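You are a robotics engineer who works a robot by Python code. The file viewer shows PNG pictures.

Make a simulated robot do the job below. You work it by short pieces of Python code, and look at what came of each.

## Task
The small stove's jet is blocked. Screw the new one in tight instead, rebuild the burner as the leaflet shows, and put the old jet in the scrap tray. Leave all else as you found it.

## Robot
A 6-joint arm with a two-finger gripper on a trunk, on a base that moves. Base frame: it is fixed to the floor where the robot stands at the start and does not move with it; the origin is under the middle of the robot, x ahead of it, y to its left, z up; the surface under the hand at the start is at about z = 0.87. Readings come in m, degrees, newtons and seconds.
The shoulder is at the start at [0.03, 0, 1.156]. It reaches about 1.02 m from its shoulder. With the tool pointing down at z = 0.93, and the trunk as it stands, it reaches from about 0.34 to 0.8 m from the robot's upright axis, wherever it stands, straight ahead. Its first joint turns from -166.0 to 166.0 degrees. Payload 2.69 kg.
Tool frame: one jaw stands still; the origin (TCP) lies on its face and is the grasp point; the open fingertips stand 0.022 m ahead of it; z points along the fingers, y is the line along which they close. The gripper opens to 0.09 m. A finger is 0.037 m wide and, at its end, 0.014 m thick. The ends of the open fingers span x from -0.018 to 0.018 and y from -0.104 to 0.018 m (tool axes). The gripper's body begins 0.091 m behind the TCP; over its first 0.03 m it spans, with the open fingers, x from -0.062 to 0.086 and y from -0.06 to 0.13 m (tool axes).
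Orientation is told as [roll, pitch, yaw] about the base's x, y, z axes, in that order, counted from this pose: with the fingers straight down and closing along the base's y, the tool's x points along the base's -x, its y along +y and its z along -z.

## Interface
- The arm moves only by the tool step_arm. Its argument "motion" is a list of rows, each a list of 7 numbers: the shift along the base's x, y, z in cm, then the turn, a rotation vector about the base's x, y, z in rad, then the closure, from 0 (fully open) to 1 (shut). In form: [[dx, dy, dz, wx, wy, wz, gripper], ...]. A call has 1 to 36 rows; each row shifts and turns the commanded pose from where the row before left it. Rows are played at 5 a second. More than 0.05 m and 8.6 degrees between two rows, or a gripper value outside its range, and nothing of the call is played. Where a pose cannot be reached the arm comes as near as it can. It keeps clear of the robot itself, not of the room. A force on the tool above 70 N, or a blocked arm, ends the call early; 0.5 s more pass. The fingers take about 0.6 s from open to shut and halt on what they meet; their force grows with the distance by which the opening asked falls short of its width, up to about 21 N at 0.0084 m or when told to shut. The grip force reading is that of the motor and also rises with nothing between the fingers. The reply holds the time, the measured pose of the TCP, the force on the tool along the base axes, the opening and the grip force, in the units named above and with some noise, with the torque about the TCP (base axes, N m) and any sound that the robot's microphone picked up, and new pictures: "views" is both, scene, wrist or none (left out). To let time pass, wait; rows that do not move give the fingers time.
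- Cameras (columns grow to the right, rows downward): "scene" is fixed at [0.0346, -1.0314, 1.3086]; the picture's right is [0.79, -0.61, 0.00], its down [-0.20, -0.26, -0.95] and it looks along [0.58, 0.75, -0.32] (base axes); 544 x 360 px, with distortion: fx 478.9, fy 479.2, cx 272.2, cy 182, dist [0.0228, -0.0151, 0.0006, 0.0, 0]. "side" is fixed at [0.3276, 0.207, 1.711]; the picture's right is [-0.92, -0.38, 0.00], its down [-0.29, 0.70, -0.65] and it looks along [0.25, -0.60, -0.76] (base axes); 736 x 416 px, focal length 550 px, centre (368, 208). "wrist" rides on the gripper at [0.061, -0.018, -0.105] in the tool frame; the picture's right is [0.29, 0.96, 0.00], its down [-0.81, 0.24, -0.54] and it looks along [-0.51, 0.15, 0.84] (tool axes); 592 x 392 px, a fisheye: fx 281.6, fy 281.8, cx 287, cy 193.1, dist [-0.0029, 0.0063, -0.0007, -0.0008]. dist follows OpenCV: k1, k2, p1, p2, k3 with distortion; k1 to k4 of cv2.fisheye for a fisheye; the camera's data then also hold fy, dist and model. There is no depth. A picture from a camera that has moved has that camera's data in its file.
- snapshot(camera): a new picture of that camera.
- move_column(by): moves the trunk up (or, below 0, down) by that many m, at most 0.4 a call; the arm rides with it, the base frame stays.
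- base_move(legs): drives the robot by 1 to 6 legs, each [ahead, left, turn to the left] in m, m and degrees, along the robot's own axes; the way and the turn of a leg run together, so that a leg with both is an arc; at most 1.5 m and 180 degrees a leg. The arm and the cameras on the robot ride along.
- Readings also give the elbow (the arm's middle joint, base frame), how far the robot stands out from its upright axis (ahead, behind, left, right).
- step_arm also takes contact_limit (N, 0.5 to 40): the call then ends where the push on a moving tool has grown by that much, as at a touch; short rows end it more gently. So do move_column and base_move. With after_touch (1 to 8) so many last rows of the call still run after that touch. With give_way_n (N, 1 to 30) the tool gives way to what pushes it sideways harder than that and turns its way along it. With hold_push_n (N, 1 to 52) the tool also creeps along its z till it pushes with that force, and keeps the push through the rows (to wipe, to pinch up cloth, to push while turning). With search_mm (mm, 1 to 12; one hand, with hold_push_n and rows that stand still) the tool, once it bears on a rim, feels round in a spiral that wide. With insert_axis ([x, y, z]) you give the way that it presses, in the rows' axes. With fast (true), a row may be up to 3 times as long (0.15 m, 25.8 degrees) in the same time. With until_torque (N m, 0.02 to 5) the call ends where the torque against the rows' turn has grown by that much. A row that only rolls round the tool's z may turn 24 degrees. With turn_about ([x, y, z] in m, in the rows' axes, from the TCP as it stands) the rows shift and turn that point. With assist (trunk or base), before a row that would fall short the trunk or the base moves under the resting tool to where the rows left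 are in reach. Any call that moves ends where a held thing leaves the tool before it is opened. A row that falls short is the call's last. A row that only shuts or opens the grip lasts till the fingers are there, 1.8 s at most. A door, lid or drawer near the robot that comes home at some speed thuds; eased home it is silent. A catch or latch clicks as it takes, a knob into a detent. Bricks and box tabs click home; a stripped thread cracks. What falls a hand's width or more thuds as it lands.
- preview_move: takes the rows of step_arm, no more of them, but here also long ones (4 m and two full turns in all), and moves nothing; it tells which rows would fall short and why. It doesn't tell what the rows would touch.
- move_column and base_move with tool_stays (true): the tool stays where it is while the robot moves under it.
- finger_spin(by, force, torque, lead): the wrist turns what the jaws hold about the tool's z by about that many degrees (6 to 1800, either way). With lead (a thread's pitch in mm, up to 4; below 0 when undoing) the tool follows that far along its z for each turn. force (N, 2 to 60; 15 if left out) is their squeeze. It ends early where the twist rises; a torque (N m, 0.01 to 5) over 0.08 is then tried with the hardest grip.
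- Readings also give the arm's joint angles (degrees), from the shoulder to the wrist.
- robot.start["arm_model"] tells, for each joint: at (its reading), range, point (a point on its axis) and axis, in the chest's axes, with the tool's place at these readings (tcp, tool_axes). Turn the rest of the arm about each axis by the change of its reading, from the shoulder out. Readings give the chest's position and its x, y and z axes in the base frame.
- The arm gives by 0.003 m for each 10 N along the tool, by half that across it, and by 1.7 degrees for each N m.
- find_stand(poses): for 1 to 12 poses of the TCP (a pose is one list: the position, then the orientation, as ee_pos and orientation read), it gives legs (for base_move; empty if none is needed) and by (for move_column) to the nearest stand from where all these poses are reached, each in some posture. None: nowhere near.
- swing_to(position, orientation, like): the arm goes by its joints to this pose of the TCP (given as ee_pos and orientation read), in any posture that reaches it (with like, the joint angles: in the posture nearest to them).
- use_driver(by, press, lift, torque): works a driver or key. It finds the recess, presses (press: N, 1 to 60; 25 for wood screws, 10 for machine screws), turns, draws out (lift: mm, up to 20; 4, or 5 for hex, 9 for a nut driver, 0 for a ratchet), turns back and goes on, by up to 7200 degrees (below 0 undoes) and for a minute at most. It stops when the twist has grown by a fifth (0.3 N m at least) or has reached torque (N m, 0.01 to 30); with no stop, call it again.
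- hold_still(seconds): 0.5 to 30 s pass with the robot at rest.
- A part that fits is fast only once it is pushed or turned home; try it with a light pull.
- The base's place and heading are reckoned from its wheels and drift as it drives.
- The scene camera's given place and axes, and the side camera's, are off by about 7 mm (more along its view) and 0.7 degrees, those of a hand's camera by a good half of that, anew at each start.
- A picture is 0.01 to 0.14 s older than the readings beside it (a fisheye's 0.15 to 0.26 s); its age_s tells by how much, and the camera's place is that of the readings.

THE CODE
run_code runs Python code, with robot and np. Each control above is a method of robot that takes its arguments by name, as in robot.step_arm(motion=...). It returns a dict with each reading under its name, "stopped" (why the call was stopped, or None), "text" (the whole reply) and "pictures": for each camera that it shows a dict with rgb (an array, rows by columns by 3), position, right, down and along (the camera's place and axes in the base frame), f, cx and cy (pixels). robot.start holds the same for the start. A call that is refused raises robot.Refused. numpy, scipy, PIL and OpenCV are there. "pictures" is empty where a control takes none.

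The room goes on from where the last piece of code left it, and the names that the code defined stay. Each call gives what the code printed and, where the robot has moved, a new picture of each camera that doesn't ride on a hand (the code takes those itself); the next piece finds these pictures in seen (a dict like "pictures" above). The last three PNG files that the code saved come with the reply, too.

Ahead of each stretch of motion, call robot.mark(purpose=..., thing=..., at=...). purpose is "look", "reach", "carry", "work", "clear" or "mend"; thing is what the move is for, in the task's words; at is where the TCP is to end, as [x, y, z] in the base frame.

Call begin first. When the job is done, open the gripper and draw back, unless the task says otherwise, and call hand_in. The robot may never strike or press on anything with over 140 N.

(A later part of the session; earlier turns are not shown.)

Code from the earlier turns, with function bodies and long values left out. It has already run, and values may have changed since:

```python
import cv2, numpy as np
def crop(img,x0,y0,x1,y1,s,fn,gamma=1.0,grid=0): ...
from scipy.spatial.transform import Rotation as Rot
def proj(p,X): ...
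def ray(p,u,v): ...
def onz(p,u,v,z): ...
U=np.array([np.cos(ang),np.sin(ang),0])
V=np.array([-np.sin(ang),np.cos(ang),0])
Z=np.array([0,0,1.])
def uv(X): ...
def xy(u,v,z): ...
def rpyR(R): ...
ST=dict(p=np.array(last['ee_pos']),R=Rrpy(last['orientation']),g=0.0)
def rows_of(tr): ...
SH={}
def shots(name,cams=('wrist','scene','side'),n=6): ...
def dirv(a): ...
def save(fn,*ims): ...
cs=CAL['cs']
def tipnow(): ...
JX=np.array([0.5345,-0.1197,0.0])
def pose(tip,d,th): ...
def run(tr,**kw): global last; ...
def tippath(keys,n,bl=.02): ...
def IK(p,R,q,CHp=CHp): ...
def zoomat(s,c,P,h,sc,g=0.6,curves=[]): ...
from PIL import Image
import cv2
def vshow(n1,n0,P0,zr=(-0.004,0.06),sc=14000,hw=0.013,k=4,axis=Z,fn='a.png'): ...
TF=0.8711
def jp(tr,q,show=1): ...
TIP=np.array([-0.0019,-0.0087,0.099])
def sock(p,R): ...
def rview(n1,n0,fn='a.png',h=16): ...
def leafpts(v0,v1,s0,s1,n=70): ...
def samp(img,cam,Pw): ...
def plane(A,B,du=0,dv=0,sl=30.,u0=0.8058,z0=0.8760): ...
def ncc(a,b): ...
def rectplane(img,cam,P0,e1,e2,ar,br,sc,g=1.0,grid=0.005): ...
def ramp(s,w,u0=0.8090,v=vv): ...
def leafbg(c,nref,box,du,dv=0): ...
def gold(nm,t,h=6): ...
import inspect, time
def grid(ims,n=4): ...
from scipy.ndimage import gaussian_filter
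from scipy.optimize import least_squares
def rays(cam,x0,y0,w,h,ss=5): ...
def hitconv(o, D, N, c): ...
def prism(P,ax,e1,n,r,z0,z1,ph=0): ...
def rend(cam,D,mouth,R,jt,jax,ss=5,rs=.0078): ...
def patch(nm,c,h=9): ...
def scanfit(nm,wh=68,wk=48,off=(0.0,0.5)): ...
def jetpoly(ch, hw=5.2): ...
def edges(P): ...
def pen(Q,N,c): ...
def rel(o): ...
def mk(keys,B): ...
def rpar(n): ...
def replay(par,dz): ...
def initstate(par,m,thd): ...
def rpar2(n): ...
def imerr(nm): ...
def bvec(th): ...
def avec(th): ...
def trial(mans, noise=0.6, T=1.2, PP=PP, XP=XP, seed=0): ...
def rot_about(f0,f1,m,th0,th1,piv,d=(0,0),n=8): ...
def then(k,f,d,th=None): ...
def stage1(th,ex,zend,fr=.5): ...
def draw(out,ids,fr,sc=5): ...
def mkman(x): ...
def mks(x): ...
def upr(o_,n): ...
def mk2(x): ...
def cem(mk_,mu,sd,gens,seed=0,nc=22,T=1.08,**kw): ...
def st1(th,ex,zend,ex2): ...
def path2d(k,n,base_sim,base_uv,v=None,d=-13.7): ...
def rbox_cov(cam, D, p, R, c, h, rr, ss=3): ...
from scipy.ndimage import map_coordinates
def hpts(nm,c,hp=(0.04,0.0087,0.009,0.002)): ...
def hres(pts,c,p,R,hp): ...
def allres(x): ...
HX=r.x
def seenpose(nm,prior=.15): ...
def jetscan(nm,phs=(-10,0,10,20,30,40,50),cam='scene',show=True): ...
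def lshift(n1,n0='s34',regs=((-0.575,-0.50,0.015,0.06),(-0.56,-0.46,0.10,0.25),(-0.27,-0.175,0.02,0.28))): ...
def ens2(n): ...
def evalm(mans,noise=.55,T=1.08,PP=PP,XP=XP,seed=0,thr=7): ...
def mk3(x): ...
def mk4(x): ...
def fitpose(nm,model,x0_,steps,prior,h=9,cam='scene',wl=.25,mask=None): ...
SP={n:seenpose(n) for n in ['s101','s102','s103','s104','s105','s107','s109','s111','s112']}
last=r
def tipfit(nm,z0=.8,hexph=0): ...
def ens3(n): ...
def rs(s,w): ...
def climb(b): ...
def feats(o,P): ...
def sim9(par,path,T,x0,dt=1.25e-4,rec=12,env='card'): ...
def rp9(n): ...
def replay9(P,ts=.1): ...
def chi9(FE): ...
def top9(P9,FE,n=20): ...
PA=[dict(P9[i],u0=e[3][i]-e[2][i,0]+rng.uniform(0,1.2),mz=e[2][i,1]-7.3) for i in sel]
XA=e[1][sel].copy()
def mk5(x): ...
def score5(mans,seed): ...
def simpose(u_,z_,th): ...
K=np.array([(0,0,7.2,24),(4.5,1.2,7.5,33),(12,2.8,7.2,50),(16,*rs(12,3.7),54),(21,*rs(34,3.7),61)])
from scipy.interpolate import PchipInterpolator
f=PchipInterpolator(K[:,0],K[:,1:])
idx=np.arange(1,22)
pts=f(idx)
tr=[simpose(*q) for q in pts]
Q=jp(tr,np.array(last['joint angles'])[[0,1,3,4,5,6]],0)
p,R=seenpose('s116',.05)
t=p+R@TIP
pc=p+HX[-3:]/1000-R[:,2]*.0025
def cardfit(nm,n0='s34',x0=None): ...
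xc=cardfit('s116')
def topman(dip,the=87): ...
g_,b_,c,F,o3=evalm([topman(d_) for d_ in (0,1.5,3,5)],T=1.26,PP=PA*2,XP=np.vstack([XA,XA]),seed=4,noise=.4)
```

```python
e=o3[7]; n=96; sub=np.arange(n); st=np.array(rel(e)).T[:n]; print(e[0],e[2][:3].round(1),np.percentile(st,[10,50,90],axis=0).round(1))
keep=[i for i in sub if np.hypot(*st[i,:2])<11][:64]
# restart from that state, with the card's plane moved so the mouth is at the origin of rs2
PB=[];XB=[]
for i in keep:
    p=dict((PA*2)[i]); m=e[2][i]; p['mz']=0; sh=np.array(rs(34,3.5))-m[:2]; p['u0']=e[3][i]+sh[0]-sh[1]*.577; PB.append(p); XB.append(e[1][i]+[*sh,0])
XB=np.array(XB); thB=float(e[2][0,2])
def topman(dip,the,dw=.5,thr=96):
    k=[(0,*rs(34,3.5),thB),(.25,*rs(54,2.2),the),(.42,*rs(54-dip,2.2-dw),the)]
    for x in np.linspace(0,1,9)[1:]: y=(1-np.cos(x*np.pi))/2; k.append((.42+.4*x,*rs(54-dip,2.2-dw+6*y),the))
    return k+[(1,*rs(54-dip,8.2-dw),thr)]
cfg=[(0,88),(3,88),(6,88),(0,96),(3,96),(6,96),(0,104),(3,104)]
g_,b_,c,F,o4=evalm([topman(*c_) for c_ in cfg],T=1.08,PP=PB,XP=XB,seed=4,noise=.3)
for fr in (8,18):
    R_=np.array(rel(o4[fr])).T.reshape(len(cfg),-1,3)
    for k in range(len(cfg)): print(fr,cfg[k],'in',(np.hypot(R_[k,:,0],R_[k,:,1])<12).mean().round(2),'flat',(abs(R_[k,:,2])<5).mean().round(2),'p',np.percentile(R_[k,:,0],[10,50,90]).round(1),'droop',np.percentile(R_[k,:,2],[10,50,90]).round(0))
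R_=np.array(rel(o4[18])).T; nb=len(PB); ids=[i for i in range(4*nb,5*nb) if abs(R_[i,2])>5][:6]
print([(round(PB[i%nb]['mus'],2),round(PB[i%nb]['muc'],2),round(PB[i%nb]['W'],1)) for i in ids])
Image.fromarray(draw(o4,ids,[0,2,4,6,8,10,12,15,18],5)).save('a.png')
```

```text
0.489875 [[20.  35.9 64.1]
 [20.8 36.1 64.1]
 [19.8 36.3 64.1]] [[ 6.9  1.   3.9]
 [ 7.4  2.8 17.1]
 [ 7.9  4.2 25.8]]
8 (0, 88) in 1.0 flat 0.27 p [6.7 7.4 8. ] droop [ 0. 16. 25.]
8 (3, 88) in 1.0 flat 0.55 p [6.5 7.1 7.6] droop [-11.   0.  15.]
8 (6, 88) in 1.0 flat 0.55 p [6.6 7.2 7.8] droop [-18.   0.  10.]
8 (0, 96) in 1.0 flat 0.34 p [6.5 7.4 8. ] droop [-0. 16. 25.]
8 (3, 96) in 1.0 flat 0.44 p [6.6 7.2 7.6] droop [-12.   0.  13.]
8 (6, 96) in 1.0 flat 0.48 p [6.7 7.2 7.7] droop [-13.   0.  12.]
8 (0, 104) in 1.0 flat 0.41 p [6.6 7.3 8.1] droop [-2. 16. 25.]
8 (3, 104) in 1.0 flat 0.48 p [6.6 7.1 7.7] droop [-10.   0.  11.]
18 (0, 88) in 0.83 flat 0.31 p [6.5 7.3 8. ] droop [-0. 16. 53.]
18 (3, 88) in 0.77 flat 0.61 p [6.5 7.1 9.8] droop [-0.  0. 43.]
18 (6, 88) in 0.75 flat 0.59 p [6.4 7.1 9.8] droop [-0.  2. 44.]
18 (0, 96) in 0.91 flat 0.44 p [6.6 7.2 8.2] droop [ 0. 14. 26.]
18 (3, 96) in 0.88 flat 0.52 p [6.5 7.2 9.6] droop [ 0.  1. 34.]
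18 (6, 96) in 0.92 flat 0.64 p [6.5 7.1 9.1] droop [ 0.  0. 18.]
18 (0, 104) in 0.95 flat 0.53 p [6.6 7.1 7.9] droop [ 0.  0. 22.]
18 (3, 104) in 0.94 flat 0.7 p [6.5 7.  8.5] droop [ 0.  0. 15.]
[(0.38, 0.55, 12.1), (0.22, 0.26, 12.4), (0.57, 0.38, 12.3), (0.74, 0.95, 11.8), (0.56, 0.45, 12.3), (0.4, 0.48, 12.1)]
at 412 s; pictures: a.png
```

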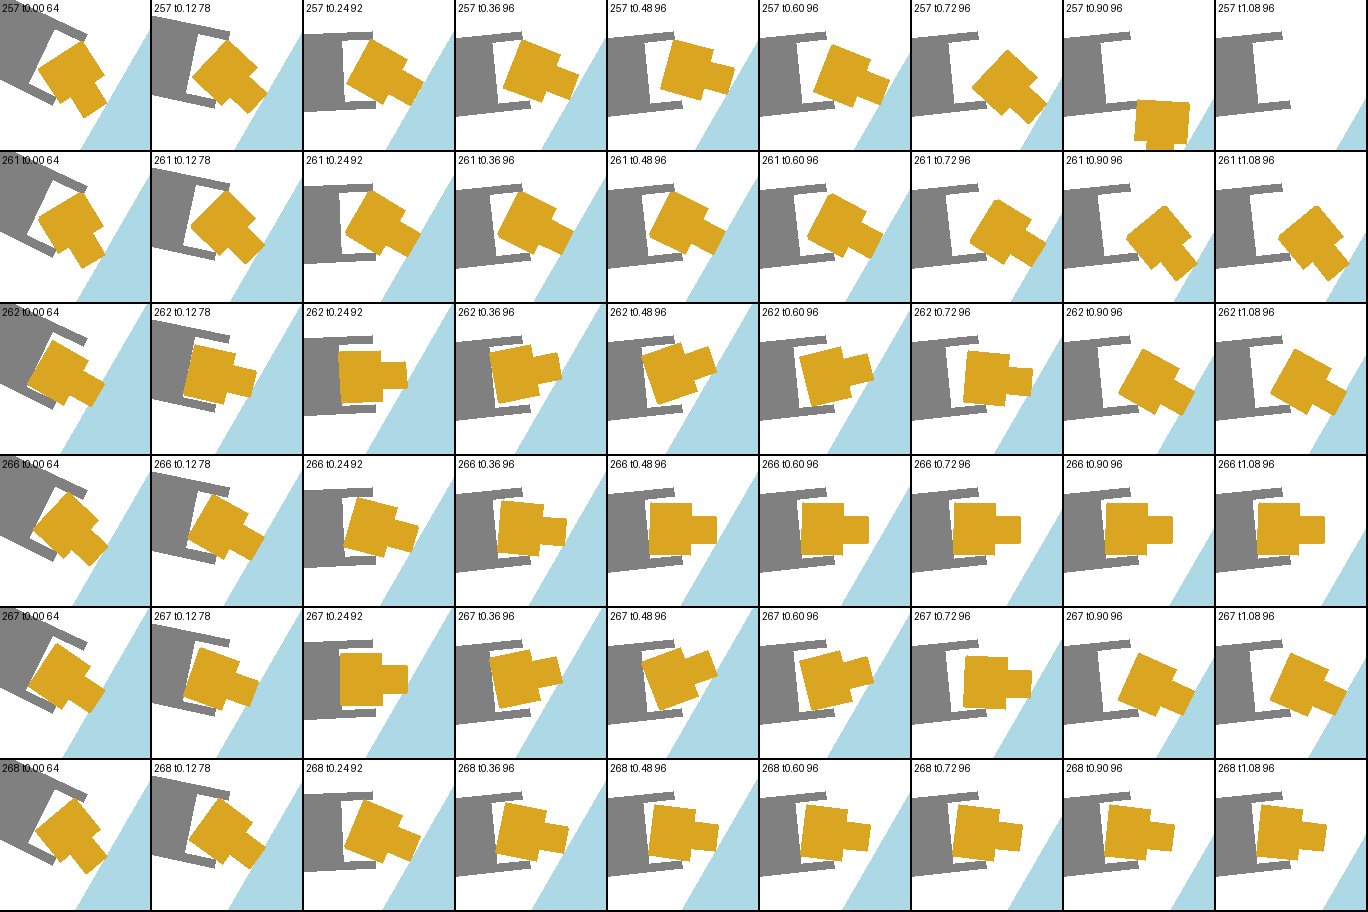

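```python
am=robot.start['arm_model']; print([ (j['range']) for j in am['joints']] if isinstance(am,dict) and 'joints' in am else am)
U0=0.8285
def climbkeys(top=215,the=102):
    return [(34,7.1,61),(45,7.5,64),(70,7.4,71),(110,6.4,81),(150,5.6,90),(185,5.2,97),(top,4.8,the)]
def climbtr(K,n):
    K=np.array(K,float); t=np.linspace(0,1,400); a=3/n; vel=np.sin(np.minimum(1,np.minimum(t,1-t)/a)*np.pi/2); c=np.cumsum(vel); c=(c-c[0])/(c[-1]-c[0])
    S=K[0,0]+np.interp(np.arange(1,n+1)/n,t,c)*(K[-1,0]-K[0,0]); f=PchipInterpolator(K[:,0],K[:,1:])
    return [pose(ramp(s,f(s)[0],U0,-0.478),-13.7,f(s)[1]) for s in S]
tr=climbtr(climbkeys(),28)
print(robot.preview_move(motion=rows_of(tr))['text'][:300])
Q=jp(tr,np.array(last['joint angles'])[[0,1,3,4,5,6]],3)
for p,R,g in tr[::4]+tr[-1:]:
    t=p+R@TIP; print('tilt %.0f tip h %.0f'%(rpyR(R)[0],(t[2]-TF)*1000),'hinge low',round(((t+R@np.array([0,-.060,-.181]))[2]-TF)*1000),'axis at 300 back',(uv(t-R[:,2]*.30)-[0,0,TF]).round(3))
tt_=ramp(212,14,U0,-0.478); print(uv(tt_))
keys=[(tt_,-13.7,102),(xy(0.86,-0.43,1.075),-5,102),(xy(0.73,-0.26,1.09),30,102),(xy(0.60,-0.08,1.085),62,101),(JX+dirv(74.2)*0.012+Z*1.06,74.2,99),(JX+dirv(74.2)*0.012+Z*1.022,74.2,93)]
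tr2=tippath(keys,34); Q2=jp(tr2,Q[-1],3); print(abs(np.diff(Q2,axis=0)).max(0).round(0))
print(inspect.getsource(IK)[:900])
```

```text
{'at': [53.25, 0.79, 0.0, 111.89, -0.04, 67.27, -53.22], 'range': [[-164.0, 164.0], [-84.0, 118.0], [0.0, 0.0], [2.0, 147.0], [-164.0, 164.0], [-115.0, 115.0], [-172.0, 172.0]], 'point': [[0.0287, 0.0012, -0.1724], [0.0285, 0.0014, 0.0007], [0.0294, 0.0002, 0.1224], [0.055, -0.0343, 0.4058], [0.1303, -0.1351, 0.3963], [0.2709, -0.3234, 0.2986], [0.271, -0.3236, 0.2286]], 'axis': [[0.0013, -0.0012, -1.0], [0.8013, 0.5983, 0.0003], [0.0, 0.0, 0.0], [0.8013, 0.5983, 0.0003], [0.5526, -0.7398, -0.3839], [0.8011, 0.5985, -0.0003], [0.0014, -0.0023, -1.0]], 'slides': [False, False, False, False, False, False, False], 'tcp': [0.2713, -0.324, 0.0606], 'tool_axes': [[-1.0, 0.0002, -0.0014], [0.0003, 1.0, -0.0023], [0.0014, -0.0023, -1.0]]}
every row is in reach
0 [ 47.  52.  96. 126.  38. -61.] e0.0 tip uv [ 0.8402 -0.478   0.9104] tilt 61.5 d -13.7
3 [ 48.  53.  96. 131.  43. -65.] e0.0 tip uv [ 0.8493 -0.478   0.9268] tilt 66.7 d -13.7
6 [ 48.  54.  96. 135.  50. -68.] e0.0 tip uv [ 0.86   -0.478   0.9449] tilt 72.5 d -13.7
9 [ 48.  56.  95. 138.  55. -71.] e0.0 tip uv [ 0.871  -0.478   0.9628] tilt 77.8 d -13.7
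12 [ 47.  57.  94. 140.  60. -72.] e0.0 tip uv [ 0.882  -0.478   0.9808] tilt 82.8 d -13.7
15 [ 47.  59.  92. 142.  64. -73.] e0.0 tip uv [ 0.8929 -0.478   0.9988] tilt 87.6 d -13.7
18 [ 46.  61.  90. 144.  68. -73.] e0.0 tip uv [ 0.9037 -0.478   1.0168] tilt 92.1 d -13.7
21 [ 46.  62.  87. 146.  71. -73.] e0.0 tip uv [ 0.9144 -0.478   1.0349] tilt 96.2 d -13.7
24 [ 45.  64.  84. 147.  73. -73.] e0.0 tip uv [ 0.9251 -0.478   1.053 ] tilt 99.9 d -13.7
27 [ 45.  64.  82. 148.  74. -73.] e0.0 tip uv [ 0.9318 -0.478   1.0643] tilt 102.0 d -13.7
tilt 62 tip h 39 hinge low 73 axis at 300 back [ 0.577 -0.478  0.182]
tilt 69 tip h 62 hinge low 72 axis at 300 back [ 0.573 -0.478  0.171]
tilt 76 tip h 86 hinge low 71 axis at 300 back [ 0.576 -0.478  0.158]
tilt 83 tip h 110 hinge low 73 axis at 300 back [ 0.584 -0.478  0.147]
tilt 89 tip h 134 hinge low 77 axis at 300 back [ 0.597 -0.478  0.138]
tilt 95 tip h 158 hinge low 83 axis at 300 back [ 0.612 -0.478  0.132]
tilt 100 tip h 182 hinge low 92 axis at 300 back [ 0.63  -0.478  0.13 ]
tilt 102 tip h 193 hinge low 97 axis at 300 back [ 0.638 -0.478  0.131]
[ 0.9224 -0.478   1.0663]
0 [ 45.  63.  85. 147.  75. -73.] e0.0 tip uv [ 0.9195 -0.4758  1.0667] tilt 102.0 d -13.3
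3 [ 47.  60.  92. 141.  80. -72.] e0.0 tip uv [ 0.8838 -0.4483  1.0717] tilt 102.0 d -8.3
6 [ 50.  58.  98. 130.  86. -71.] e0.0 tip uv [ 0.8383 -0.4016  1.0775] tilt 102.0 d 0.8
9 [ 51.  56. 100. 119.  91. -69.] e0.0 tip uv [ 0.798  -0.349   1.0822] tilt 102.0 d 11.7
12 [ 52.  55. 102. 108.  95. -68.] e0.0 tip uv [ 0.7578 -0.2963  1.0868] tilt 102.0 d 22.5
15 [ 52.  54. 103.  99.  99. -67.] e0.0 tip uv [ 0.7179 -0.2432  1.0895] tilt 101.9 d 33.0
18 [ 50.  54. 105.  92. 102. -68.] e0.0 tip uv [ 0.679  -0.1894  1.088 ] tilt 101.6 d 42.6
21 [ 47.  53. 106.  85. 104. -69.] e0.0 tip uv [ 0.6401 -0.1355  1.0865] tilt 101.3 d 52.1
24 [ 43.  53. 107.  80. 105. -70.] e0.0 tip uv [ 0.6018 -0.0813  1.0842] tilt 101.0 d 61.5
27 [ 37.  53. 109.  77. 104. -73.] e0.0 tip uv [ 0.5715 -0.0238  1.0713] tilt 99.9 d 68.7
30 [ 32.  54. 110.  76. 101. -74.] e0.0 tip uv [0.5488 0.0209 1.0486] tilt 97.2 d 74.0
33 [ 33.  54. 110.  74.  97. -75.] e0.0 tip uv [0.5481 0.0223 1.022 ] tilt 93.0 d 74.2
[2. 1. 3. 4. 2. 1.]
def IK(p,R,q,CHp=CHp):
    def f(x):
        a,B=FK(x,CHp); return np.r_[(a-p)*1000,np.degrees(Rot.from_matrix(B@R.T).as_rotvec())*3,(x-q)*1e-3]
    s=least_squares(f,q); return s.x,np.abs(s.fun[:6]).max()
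at 412 s; pictures: scene, side
```

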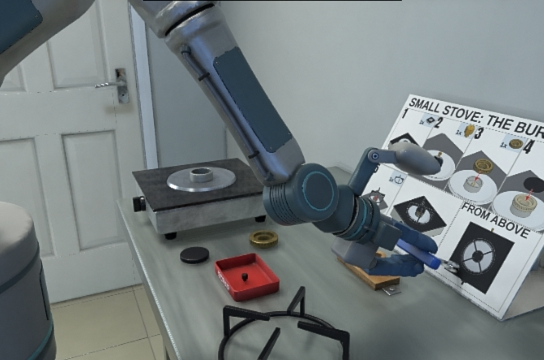

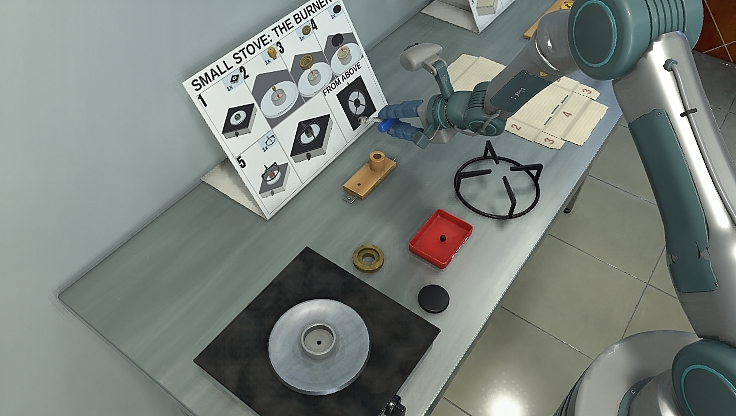

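```python
rear=uv(onz(cs['side'],209.3,181,0.874)); dd=ray(cs['side'],192.3,86); n_=-.866*U+.5*Z; P0_=plane(np.array(0.),np.array(0.)); topc=uv(cs['side']['position']+dd*((P0_-cs['side']['position'])@n_)/(dd@n_)); print(rear,topc)
gap=rear[0]-topc[0]; print('top to wall',gap)
K=climbkeys() if gap>0.006 else [(34,7.1,61),(45,7.5,64),(70,7.5,71),(110,7.3,81),(150,7.2,90),(185,7.1,97),(215,7.0,102)]
tr=climbtr(K,28); wt=K[-1][1]
tr+=[pose(ramp(215-x,wt,U0,-0.478),-13.7,102) for x in (0.7,2.0,2.7)]
robot.mark(purpose='carry',thing='new jet',at=[float(a) for a in tr[-1][0]])
r=run(tr,contact_limit=6)
d=shots('s117',n=20); p,R=seenpose('s117',.1); SP['s117']=(p,R); t=p+R@TIP; print(uv(t),rpyR(R),(t[2]-TF)*1000); xc=cardfit('s117',x0=xc)
pc=p+HX[-3:]/1000-R[:,2]*.0025
save('b.png',zoomat('s117','scene',t,16,22,1,sock(pc,R)),zoomat('s117','side',t,12,29,1,sock(pc,R)))
```

```text
[ 0.9967 -0.1668  0.874 ] [ 0.9557 -0.1656  1.1357]
top to wall 0.040913821844234866
t 418.5 pos [0.6933, -0.6566, 1.0494] ori [102.0, 0.2, -103.9] F [-1.6, 0.2, 0.6] T [-0.03, -0.18, 0.05] gap 0.0171 gf 20.8 J [44.7, 64.1, 0.0, 83.6, 148.5, 74.5, -73.2] stop None
   > joints allow a turn about the tool's z of: [240.0, -100.0]
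   cmd [ 0.6954 -0.6596  1.0499] [ 102.     0.  -103.7] err mm [-2.1223  2.9678 -0.4784]
s117 n [23, 20] seen-cmd uvz [-0.4  1.   1.1] rms 0.23
[ 0.9301 -0.477   1.0631] [ 102.     0.  -103.7] 191.97896349596698
s117 du,dv,dz (mm at v=-.478), rot about U,V,Z (deg) [21.62  3.77  2.8  -0.11  1.05  0.06] med 6.5
at 419 s; pictures: scene, side, b.png
```

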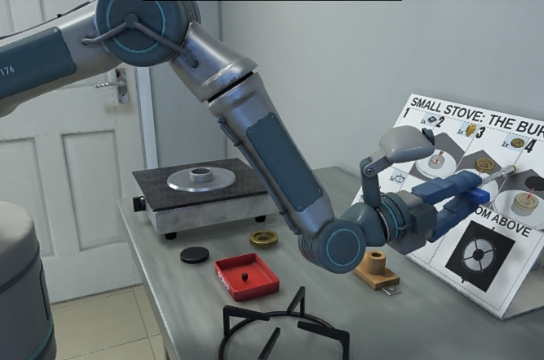

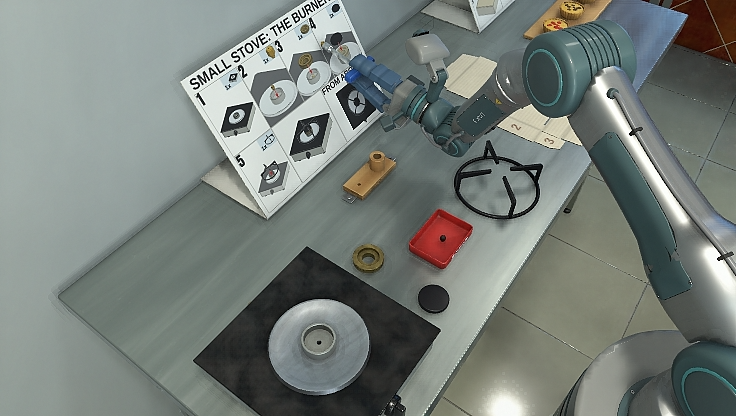

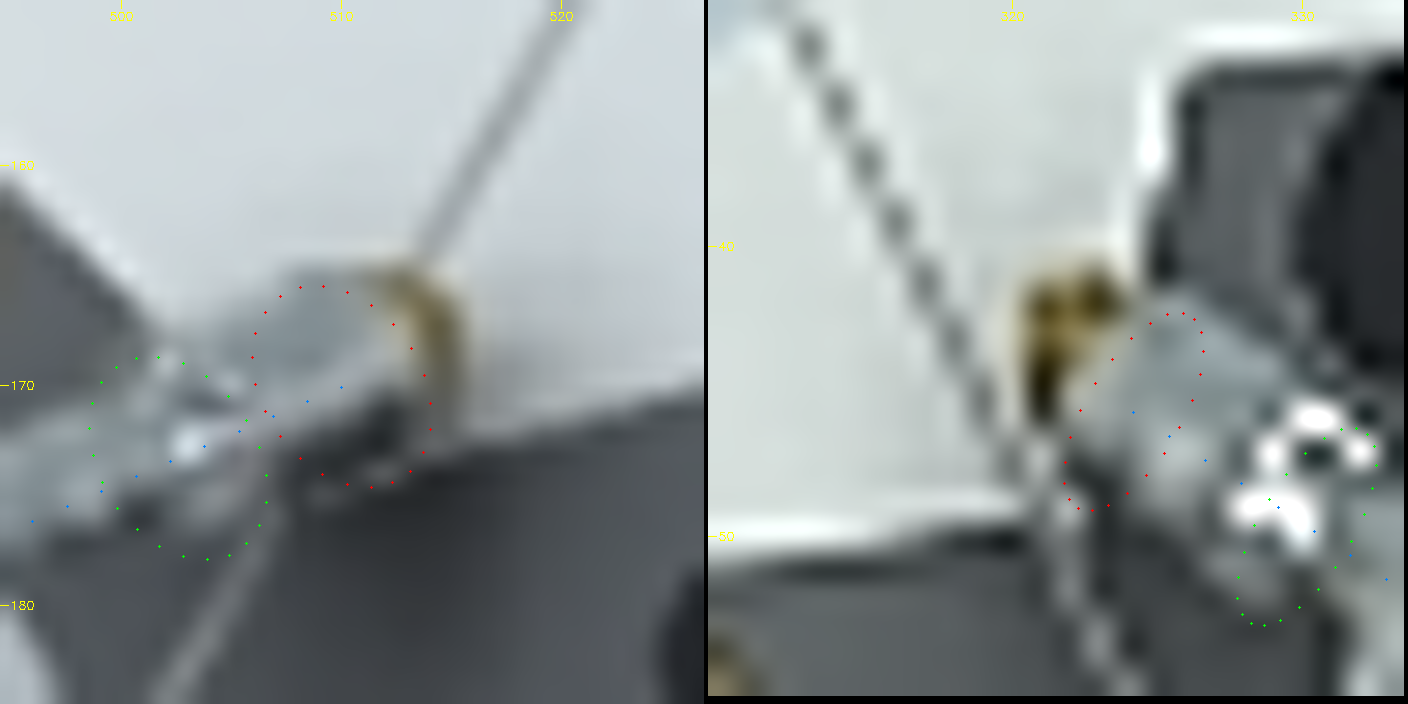

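```python
def fit2(nm,starts,chs=(1.17,.9),show='a.png'):
    p,R=SP[nm]; m=p+R@TIP+HX[-3:]/1000; a=R[:,2]; up=R[:,1]; sd=R[:,0]; data=[]
    for c,sg in zip(('scene','side'),chs):
        q=proj(cs[c],m+a*.003)[0]; x0,y0=int(q[0])-8,int(q[1])-8; im=SH[nm][c]['rgb'].astype(float)[y0:y0+17,x0:x0+17]; y=im[...,0]-im[...,2]
        of=HX[6:8] if c=='side' else np.zeros(2); data.append((c,sg,rays(cs[c],x0+of[0],y0+of[1],17,17,5),y-np.median(y),im))
    def geo(x):
        mm=m-a*x[0]/1000+(up*x[6]+sd*x[7])/1000; jax=a+up*np.tan(np.radians(x[2]))+sd*np.tan(np.radians(x[3])); jax/=np.linalg.norm(jax)
        cen=mm+(a*x[1]+up*x[4]+sd*x[5])/1000   # centre of the head
        return mm,cen+jax*.00915,jax
    def f(x,ret=False):
        mm,jt,jax=geo(x); out=[];ims=[]
        for c,sg,D,y,im in data:
            H,K,S=rend(cs[c],D,mm,R,jt,jax,5); G=gaussian_filter(H+.8*K,sg); k=np.clip((G*y).sum()/((G*G).sum()+1e-9),35,85); out.append((k*G-y).ravel()/2.5)
            up_=lambda A:cv2.resize(A,None,fx=16,fy=16,interpolation=cv2.INTER_NEAREST); ims+=[up_(im.astype(np.uint8)),up_((np.dstack([H+K*.7,(H+K*.7)*.8,S*(1-H-K)*.6]).clip(0,1)*255).astype(np.uint8))] if ret else []
        if ret: return np.hstack(ims)
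        return np.concatenate(out+[[(x[0]-2.2)/.4,x[4]/.6,x[5]/.4,x[6]/.5,x[7]/.5]])
    res=[]
    for s in starts:
        r=least_squares(f,np.array([2.2,s[0],s[1],s[2],0,0,0,0.]),jac=lambda z:np.stack([(f(z+e*h)-f(z-e*h))/(2*h) for e,h in zip(np.eye(8),[.25,.25,2,2,.25,.25,.25,.25])],1),max_nfev=20); res.append(r)
        mm,jt,jax=geo(r.x); print(nm,'cost %.0f short,head ctr,up deg,side deg,..'%r.cost,r.x.round(1),'p(visual) %.1f up %.1f side %.1f'%tuple((jt-mm)@np.c_[a,up,sd]*1000))
    r=min(res,key=lambda r:r.cost)
    if show: Image.fromarray(f(r.x,True)).save(show)
    return r.x
x=fit2('s117',[(-.5,0,0),(0,20,0),(1,45,0),(0,-15,0)])
```

```text
s117 cost 453 short,head ctr,up deg,side deg,.. [  2.3   0.2  -8.6 -10.5   1.2  -0.5   2.    1.3] p(visual) 9.1 up -0.2 side -2.2
s117 cost 471 short,head ctr,up deg,side deg,.. [ 1.9  0.8 30.4 -2.8 -0.  -1.2  0.2  1.1] p(visual) 8.6 up 4.6 side -1.5
s117 cost 440 short,head ctr,up deg,side deg,.. [ 1.5  1.2 51.3  3.3 -1.2 -1.1 -0.1  0.6] p(visual) 6.9 up 6.0 side -0.8
s117 cost 450 short,head ctr,up deg,side deg,.. [  2.5   0.6 -24.7  -3.4   1.4  -0.7   2.9   0.9] p(visual) 8.9 up -2.5 side -1.2
at 419 s; pictures: a.png
```

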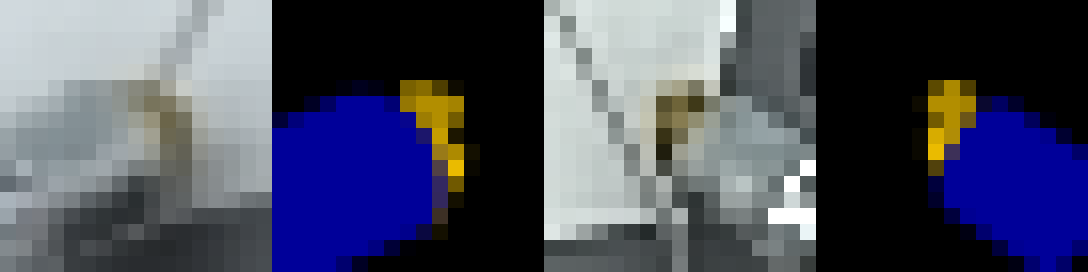

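```python
nm='s117'; p,R=SP[nm]; m=p+R@TIP+HX[-3:]/1000
for c in ('scene','side'):
    q=proj(cs[c],m+R[:,2]*.003)[0]; x0,y0=int(q[0])-6,int(q[1])-7; im=SH[nm][c]['rgb'].astype(int)
    print(c,q.round(1),np.arange(x0,x0+13))
    for y in range(y0,y0+14): print(y,' '.join('%3d'%a for a in im[y,x0:x0+13].mean(1)),' | ',' '.join('%3d'%a for a in (im[y,x0:x0+13,0]-im[y,x0:x0+13,2])))
    for n_,e in (('axis',R[:,2]),('up',R[:,1]),('side',R[:,0])): print(n_,(proj(cs[c],m+e*.001)[0]-proj(cs[c],m)[0]).round(2))
def fit3(nm,starts,show='a.png'):
    # luminance silhouette + colour, on the white part only
    p,R=SP[nm]; m=p+R@TIP+HX[-3:]/1000; a=R[:,2]; up=R[:,1]; sd=R[:,0]; data=[]
    for c,sg,sl in (('scene',1.17,.55),('side',.9,.2)):
        q=proj(cs[c],m+a*.003)[0]; x0,y0=int(q[0])-8,int(q[1])-8; im=SH[nm][c]['rgb'].astype(float)[y0:y0+17,x0:x0+17]; y=im[...,0]-im[...,2]; L=im.mean(-1)
        yy,xx=np.mgrid[y0:y0+17,x0:x0+17]
        if c=='scene': mk_=(yy<=170)&(xx>=505)&~((abs(xx-(514+(164-yy)*.58))<1.3)&(yy<165)); Wb=np.interp(yy,[162,165,170],[212,200,170]); cs_=140;cj=105
        else: mk_=(yy<=46)&(xx<=324)&(xx>319.3-(46-yy)*.5+.8); Wb=215+0*L; cs_=145;cj=70
        of=HX[6:8] if c=='side' else np.zeros(2); data.append((c,sg,sl,rays(cs[c],x0+of[0],y0+of[1],17,17,5),y,L,mk_,Wb,cs_,cj,im))
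    def geo(x):
        mm=m-a*x[0]/1000+(up*x[6]+sd*x[7])/1000; jax=a+up*np.tan(np.radians(x[2]))+sd*np.tan(np.radians(x[3])); jax/=np.linalg.norm(jax)
        return mm,mm+(a*x[1]+up*x[4]+sd*x[5])/1000+jax*.00915,jax
    def f(x,ret=False):
        mm,jt,jax=geo(x); out=[];ims=[]
        for c,sg,sl,D,y,L,mk_,Wb,cs_,cj,im in data:
            H,K,S=rend(cs[c],D,mm,R,jt,jax,5,x[8]/1000); J=H+K; G=gaussian_filter(J,sg); y0_=y+(13 if c=='scene' else 7); k=np.clip((G*y0_).sum()/((G*G).sum()+1e-9),35,85); out.append((k*G-y0_).ravel()/4)
            S2=np.minimum(S,1-J); M_=gaussian_filter(Wb*(1-J-S2)+cs_*S2+cj*J,sl); out.append((M_-L)[mk_]/16)
            up_=lambda A:cv2.resize(A,None,fx=16,fy=16,interpolation=cv2.INTER_NEAREST); ims+=[up_(im.astype(np.uint8)),up_(np.dstack([M_+G*k/2,M_,M_-G*k/2]).clip(0,255).astype(np.uint8))] if ret else []
        if ret: return np.hstack(ims)
        return np.concatenate(out+[[(x[0]-2)/.6,x[4]/.6,x[5]/.4,x[6]/1,x[7]/1,(x[8]-7.8)/.3]])
    res=[]
    for s in starts:
        r=least_squares(f,np.array([2,s[0],s[1],s[2],0,0,.7,0,7.9]),jac=lambda z:np.stack([(f(z+e*h)-f(z-e*h))/(2*h) for e,h in zip(np.eye(9),[.25,.25,2,2,.25,.25,.25,.25,.2])],1),max_nfev=25); res.append(r)
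        mm,jt,jax=geo(r.x); print(nm,'cost %.0f'%r.cost,r.x.round(1),'p(visual) %.1f up %.1f side %.1f'%tuple((jt-mm)@np.c_[a,up,sd]*1000))
    Image.fromarray(np.vstack([f(r.x,True) for r in res[:4]])).save(show)
fit3('s117',[(-.5,0,0),(0,20,0),(1,50,0),(0,-15,0)])
```

```text
scene [512.6 169. ] [506 507 508 509 510 511 512 513 514 515 516 517 518]
161 212 213 211 210 209 210 210 211 209 182 170 208 211  |  -13 -12 -13 -13 -13 -13 -13 -12 -12 -12 -11 -12 -13
162 209 207 207 206 205 206 206 206 193 167 190 209 207  |  -13 -13 -13 -13 -12 -13 -13 -12 -11 -12 -12 -12 -13
163 208 207 207 205 204 204 205 201 172 173 204 207 206  |  -13 -13 -13 -13 -12 -11 -10 -10 -10 -11 -11 -13 -13
164 208 207 205 203 204 203 202 185 165 192 205 202 200  |  -13 -13 -13 -13 -10  -6  -2   0  -4  -8 -11 -13 -13
165 204 189 163 152 154 143 133 124 161 200 197 194 192  |  -13 -14 -14 -14  -9  -1  10  15  11   1  -8 -12 -12
166 181 171 151 141 146 144 127 109 114 150 184 186 185  |  -14 -14 -16 -15 -11  -2  14  28  28  14  -2  -9 -12
167 158 151 141 140 144 150 153 139  94 108 172 183 181  |  -15 -16 -17 -17 -14  -7   8  27  33  21   3  -8 -11
168 143 141 139 138 144 156 168 155  97  97 154 166 168  |  -16 -18 -17 -17 -15 -12  -1  16  26  19   4  -6 -11
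169 138 140 134 137 157 165 165 147 103  93 140 147 151  |  -17 -18 -16 -16 -14 -12  -6   5  15  13   3  -6 -10
170 146 154 152 161 165 149 124 121  98  93 128 141 150  |  -16 -16 -15 -13 -12 -11  -7  -1   6   7   0  -7  -9
171 146 162 156 148 135 103  66  76  88  96 129 139 152  |  -14 -14 -12 -12  -9  -9  -7  -4   0   0  -4  -7 -10
172 156 139 126  98  82  60  46  69  91  97 127 137 132  |  -12 -11 -10 -10  -8  -7  -7  -6  -4  -4  -6  -8  -8
173 124 100  76  60  52  46  48  73  92  87  72  71  74  |   -8  -9  -8  -8  -7  -7  -6  -5  -5  -6  -7  -7  -8
174 116  85  57  53  50  69  87  63  46  45  48  54  61  |   -7  -7  -8  -7  -6  -6  -5  -5  -5  -6  -6  -8  -7
axis [ 0.46 -0.2 ]
up [ 0.   -0.56]
side [-0.52 -0.17]
side [322.1  44.4] [316 317 318 319 320 321 322 323 324 325 326 327 328]
37 220 212 207 210 213 207 207 209 218 252  67  96  96  |   -7  -7  -7  -7  -8  -8  -8  -8  -8  -8  -8  -8  -8
38 206 218 206 210 213 204 197 201 220 161  73  93  94  |   -7  -7  -7  -8  -8  -8  -7  -8  -8  -8  -8  -8  -9
39 134 212 203 202 202 197 201 205 222  97  84  95  95  |   -6  -6  -7  -7  -8  -7  -6  -6  -7  -8  -8  -9  -8
40 164 202 209 203 205 202 208 215 224  62  87  93  92  |   -6  -6  -6  -7  -5   0   4   4  -1  -6  -8  -9  -8
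41 205 131 206 191 197 167 155 113 191  54  80  87  92  |   -6  -6  -6  -6   3  19  29  24   9  -4 -10 -10  -9
42 211 149 185 195 187  71  89  48 115 143 145  95  81  |   -6  -6  -7  -3  14  41  53  39  13  -5 -13 -13 -10
43 211 199 128 200 189  89 113 132 153 125 145 157 113  |   -7  -6  -6  -2  18  48  54  32   5 -11 -16 -16 -14
44 205 206 146 178 180  42  98 162 156 141 152 158 159  |   -6  -7  -7  -3  15  35  34  13  -5 -14 -16 -17 -16
45 203 197 186 122 185  24 153 166 147 145 140 137 138  |   -6  -7  -6  -3   7  18  13  -1 -10 -13 -15 -15 -16
46 202 195 198 134 182  70 131 155 145 163 154 142 145  |   -7  -7  -7  -5   1   5   1  -6 -10 -12 -13 -13 -13
47 204 196 196 174 128 174  94 117 119 172 192 152 109  |   -7  -7  -7  -6  -3  -2  -3  -7  -9 -10 -10 -10 -11
48 198 191 190 175 124 155  73  50  92 158 159 131 131  |   -7  -7  -7  -6  -5  -4  -5  -6  -7  -7  -8  -9 -10
49 217 212 210 209 180 114 173  53  80 119 125 103 255  |   -7  -6  -7  -7  -6  -6  -5  -5  -6  -7  -7  -7   0
50 160 119  75  57  40  95 114  48  53  58  88  85 122  |   -6  -7  -7  -7  -6  -6  -5  -6  -6  -6  -6  -7 -10
axis [-0.37 -0.25]
up [ 0.05 -0.38]
side [-0.3   0.22]
s117 cost 368 [  1.8  -0.1  -7.2 -19.7   1.8   0.1   1.1   1.6   7.7] p(visual) 8.5 up 0.7 side -3.0
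s117 cost 279 [  1.2   1.2  56.8 -12.2  -2.4  -0.7   0.5   0.9   7.7] p(visual) 6.2 up 5.2 side -1.8
s117 cost 277 [  0.9   1.2  62.3 -13.   -2.1  -0.9  -0.1   1.    7.7] p(visual) 5.5 up 5.9 side -1.8
s117 cost 360 [  2.    1.2 -21.  -28.2   1.4  -0.1   1.9   1.7   7.4] p(visual) 8.9 up -1.5 side -4.2
at 419 s; pictures: a.png
```

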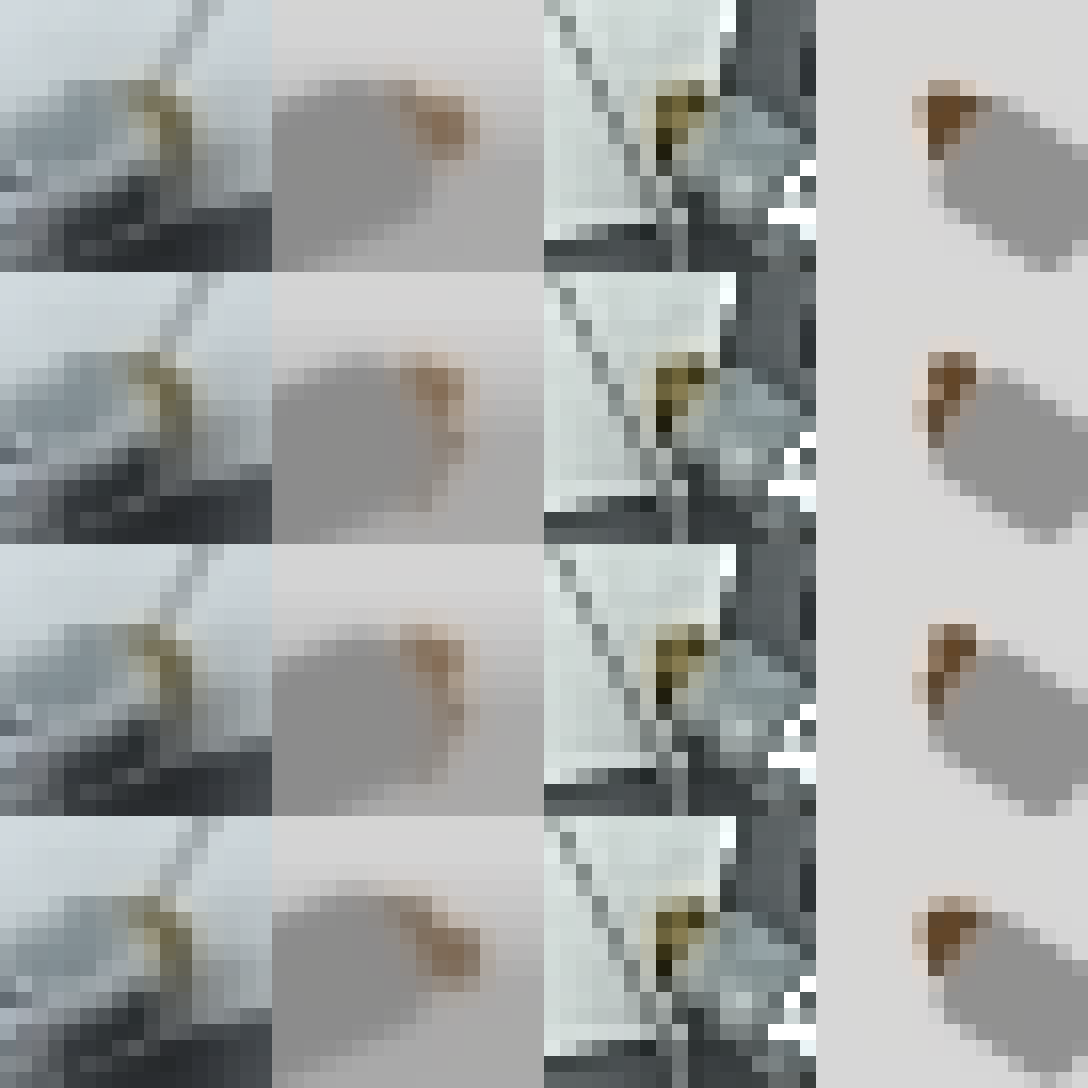

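```python
t0_=tipnow(); K=np.array([(0,0),(-.6,-.1),(-1.8,-.4),(-3.1,-.65),(-4.2,-.6),(-5.2,-.1),(-5.9,.35),(-6.2,.55)])[1:]
tr=[pose(t0_+U*a/1000+Z*b/1000,-13.7,102) for a,b in K]
robot.mark(purpose='carry',thing='new jet',at=[float(a) for a in tr[-1][0]])
r=run(tr)
d=shots('s118',n=20); p,R=seenpose('s118',.1); SP['s118']=(p,R); t=p+R@TIP; print(uv(t),rpyR(R),(t[2]-TF)*1000); xc=cardfit('s118',x0=xc)
pc=p+HX[-3:]/1000-R[:,2]*.0025
save('b.png',zoomat('s118','scene',t,16,22,1,sock(pc,R)),zoomat('s118','side',t,12,29,1,sock(pc,R)))
fit2('s118',[(-.5,0,0),(0,20,0),(1,45,0),(0,-15,0)])
```

```text
t 420.0 pos [0.6878, -0.6558, 1.0488] ori [101.6, 0.3, -103.9] F [0.0, -0.2, 0.1] T [0.01, 0.02, -0.02] gap 0.0171 gf 20.6 J [45.0, 63.4, 0.0, 85.2, 148.2, 74.8, -73.5] stop None
   > joints allow a turn about the tool's z of: [240.0, -100.0]
   cmd [ 0.6894 -0.6581  1.0504] [ 102.     0.  -103.7] err mm [-1.5987  2.2994 -1.6284]
s118 n [23, 20] seen-cmd uvz [-0.6  1.1 -0.6] rms 0.21
[ 0.9237 -0.4769  1.0619] [ 102.     0.  -103.7] 190.80291751978962
s118 du,dv,dz (mm at v=-.478), rot about U,V,Z (deg) [21.41  4.15 -0.33 -0.01  0.1   0.15] med 6.4
s118 cost 569 short,head ctr,up deg,side deg,.. [ 2.3  2.  21.3 -3.4 -3.3 -0.7  0.4  0.4] p(visual) 10.5 up -0.0 side -1.2
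s118 cost 561 short,head ctr,up deg,side deg,.. [  2.2   2.1  27.1 -11.6  -3.3  -0.7   0.    0.8] p(visual) 10.1 up 0.8 side -2.3
s118 cost 565 short,head ctr,up deg,side deg,.. [ 2.3  2.  25.3 -9.8 -3.5 -0.6  0.3  0.6] p(visual) 10.1 up 0.4 side -2.0
s118 cost 579 short,head ctr,up deg,side deg,.. [ 2.5  1.8 13.5 -4.3 -3.7 -0.8  1.3  0.6] p(visual) 10.7 up -1.5 side -1.4
at 420 s; pictures: scene, side, b.png, a.png
```

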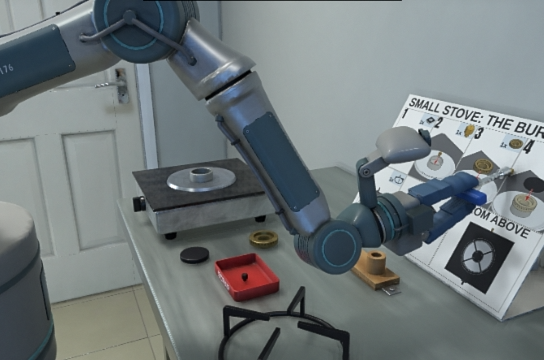

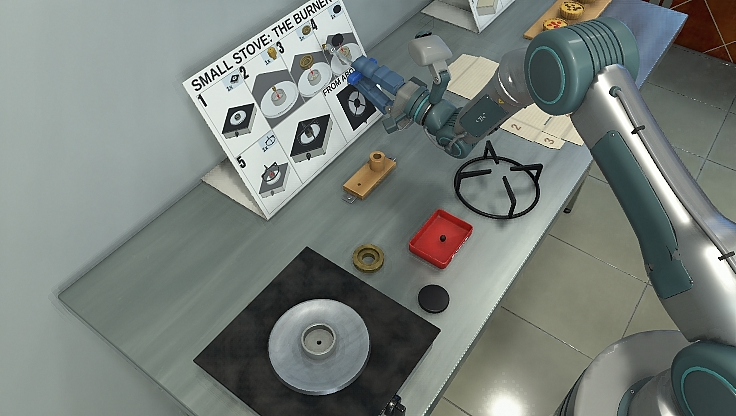

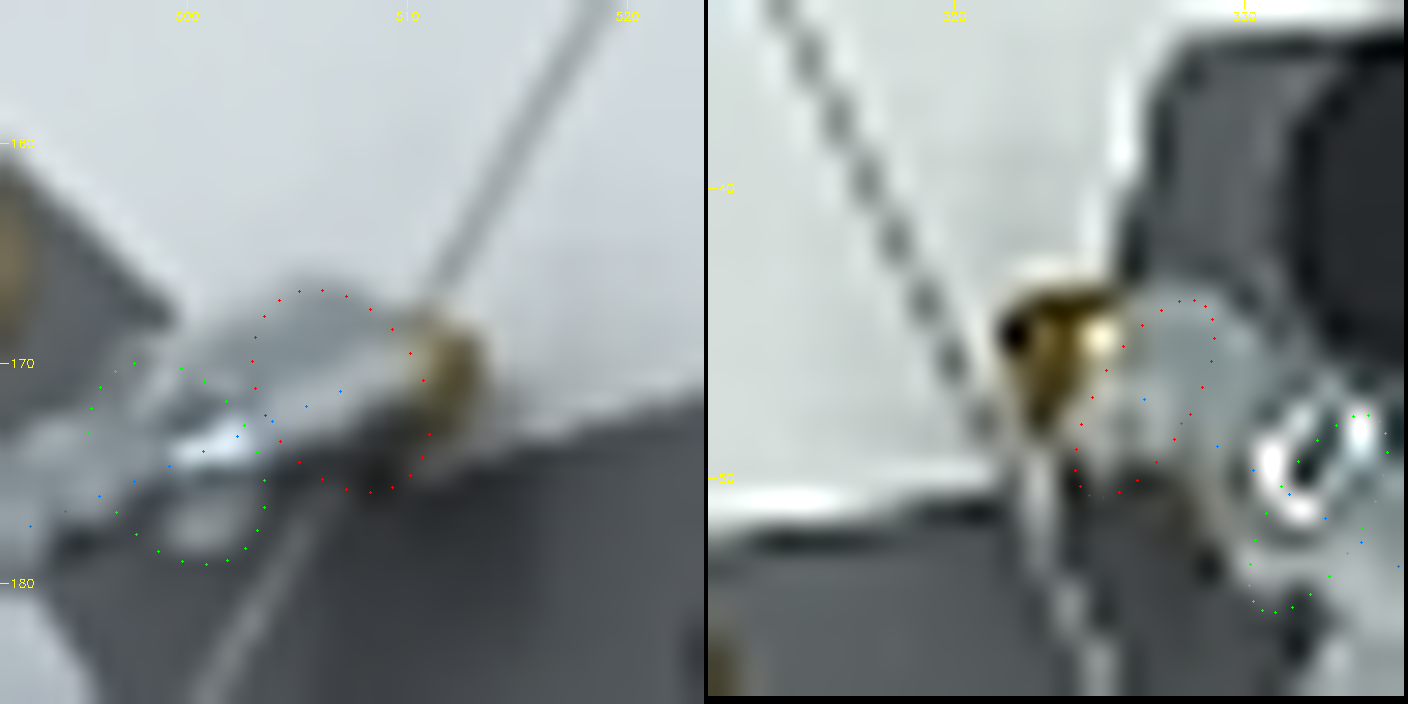

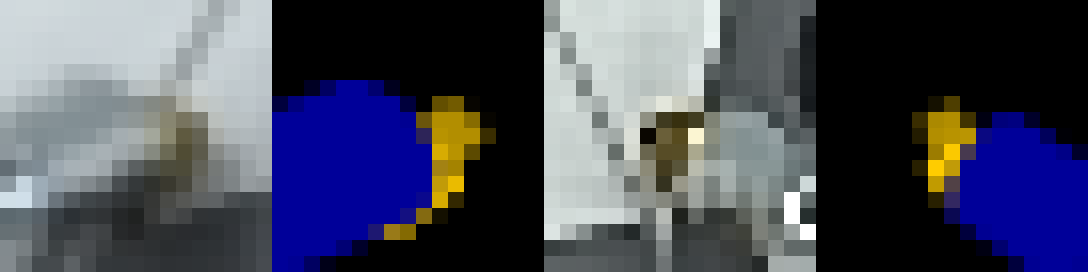

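```python
t0_=tipnow(); dv=(np.array([.5,.866])*4.6+np.array([.866,-.5])*3.3); print(dv)
tr=[pose(t0_+(U*dv[0]+Z*dv[1])*x/1000,-13.7,102) for x in (.1,.3,.55,.78,.93,1)]
robot.mark(purpose='carry',thing='new jet',at=[float(a) for a in tr[-1][0]])
r=run(tr)
d=shots('s119',n=20); p,R=seenpose('s119',.1); SP['s119']=(p,R); t=p+R@TIP; print(uv(t),rpyR(R),(t[2]-TF)*1000); xc=cardfit('s119',x0=xc)
def wnow(nm,xc):
    t=uv(SP[nm][0]+SP[nm][1]@TIP); s=(.5*(t[0]-U0)+.866*(t[2]-TF-.0046))*1000
    return (-.866*(t[0]-U0)+.5*(t[2]-TF-.0046))*1000+(xc[0]*.866-xc[2]*.5+s*np.radians(xc[4]))-18.2,s
print('w,s',wnow('s119',xc))
pc=p+HX[-3:]/1000-R[:,2]*.0025
save('b.png',zoomat('s119','scene',t,16,22,1,sock(pc,R)),zoomat('s119','side',t,12,29,1,sock(pc,R)))
fit2('s119',[(-.5,0,0),(0,20,0),(0,-15,0)])
```

```text
[5.1578 2.3336]
t 421.5 pos [0.692, -0.6568, 1.0511] ori [101.7, 0.3, -103.8] F [-0.9, 0.7, -0.3] T [0.0, -0.04, 0.04] gap 0.0171 gf 21.3 J [44.7, 63.4, 0.0, 84.4, 148.3, 74.2, -73.2] stop None
   > joints allow a turn about the tool's z of: [240.0, -100.0]
   cmd [ 0.6944 -0.6593  1.0528] [ 102.     0.  -103.7] err mm [-2.4098  2.521  -1.662 ]
s119 n [24, 20] seen-cmd uvz [-0.9  2.   0.7] rms 0.20
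[ 0.9285 -0.476   1.0655] [ 102.     0.  -103.7] 194.39341939701293
s119 du,dv,dz (mm at v=-.478), rot about U,V,Z (deg) [21.5   3.98 -0.4  -0.04  0.1   0.13] med 6.7
w,s (np.float64(9.27392430462951), np.float64(214.37569275109365))
s119 cost 522 short,head ctr,up deg,side deg,.. [  2.5   0.1 -10.  -16.3   0.8   1.    2.    0.9] p(visual) 8.8 up -0.7 side -1.6
s119 cost 534 short,head ctr,up deg,side deg,.. [ 2.3  0.4 18.4 -6.4 -0.4 -0.1  0.6  0.8] p(visual) 9.0 up 2.5 side -1.1
s119 cost 523 short,head ctr,up deg,side deg,.. [  2.3   0.3 -23.9  -1.3   1.5   0.2   1.9   0.2] p(visual) 8.7 up -2.2 side -0.0
at 422 s; pictures: scene, side, b.png, a.png
```

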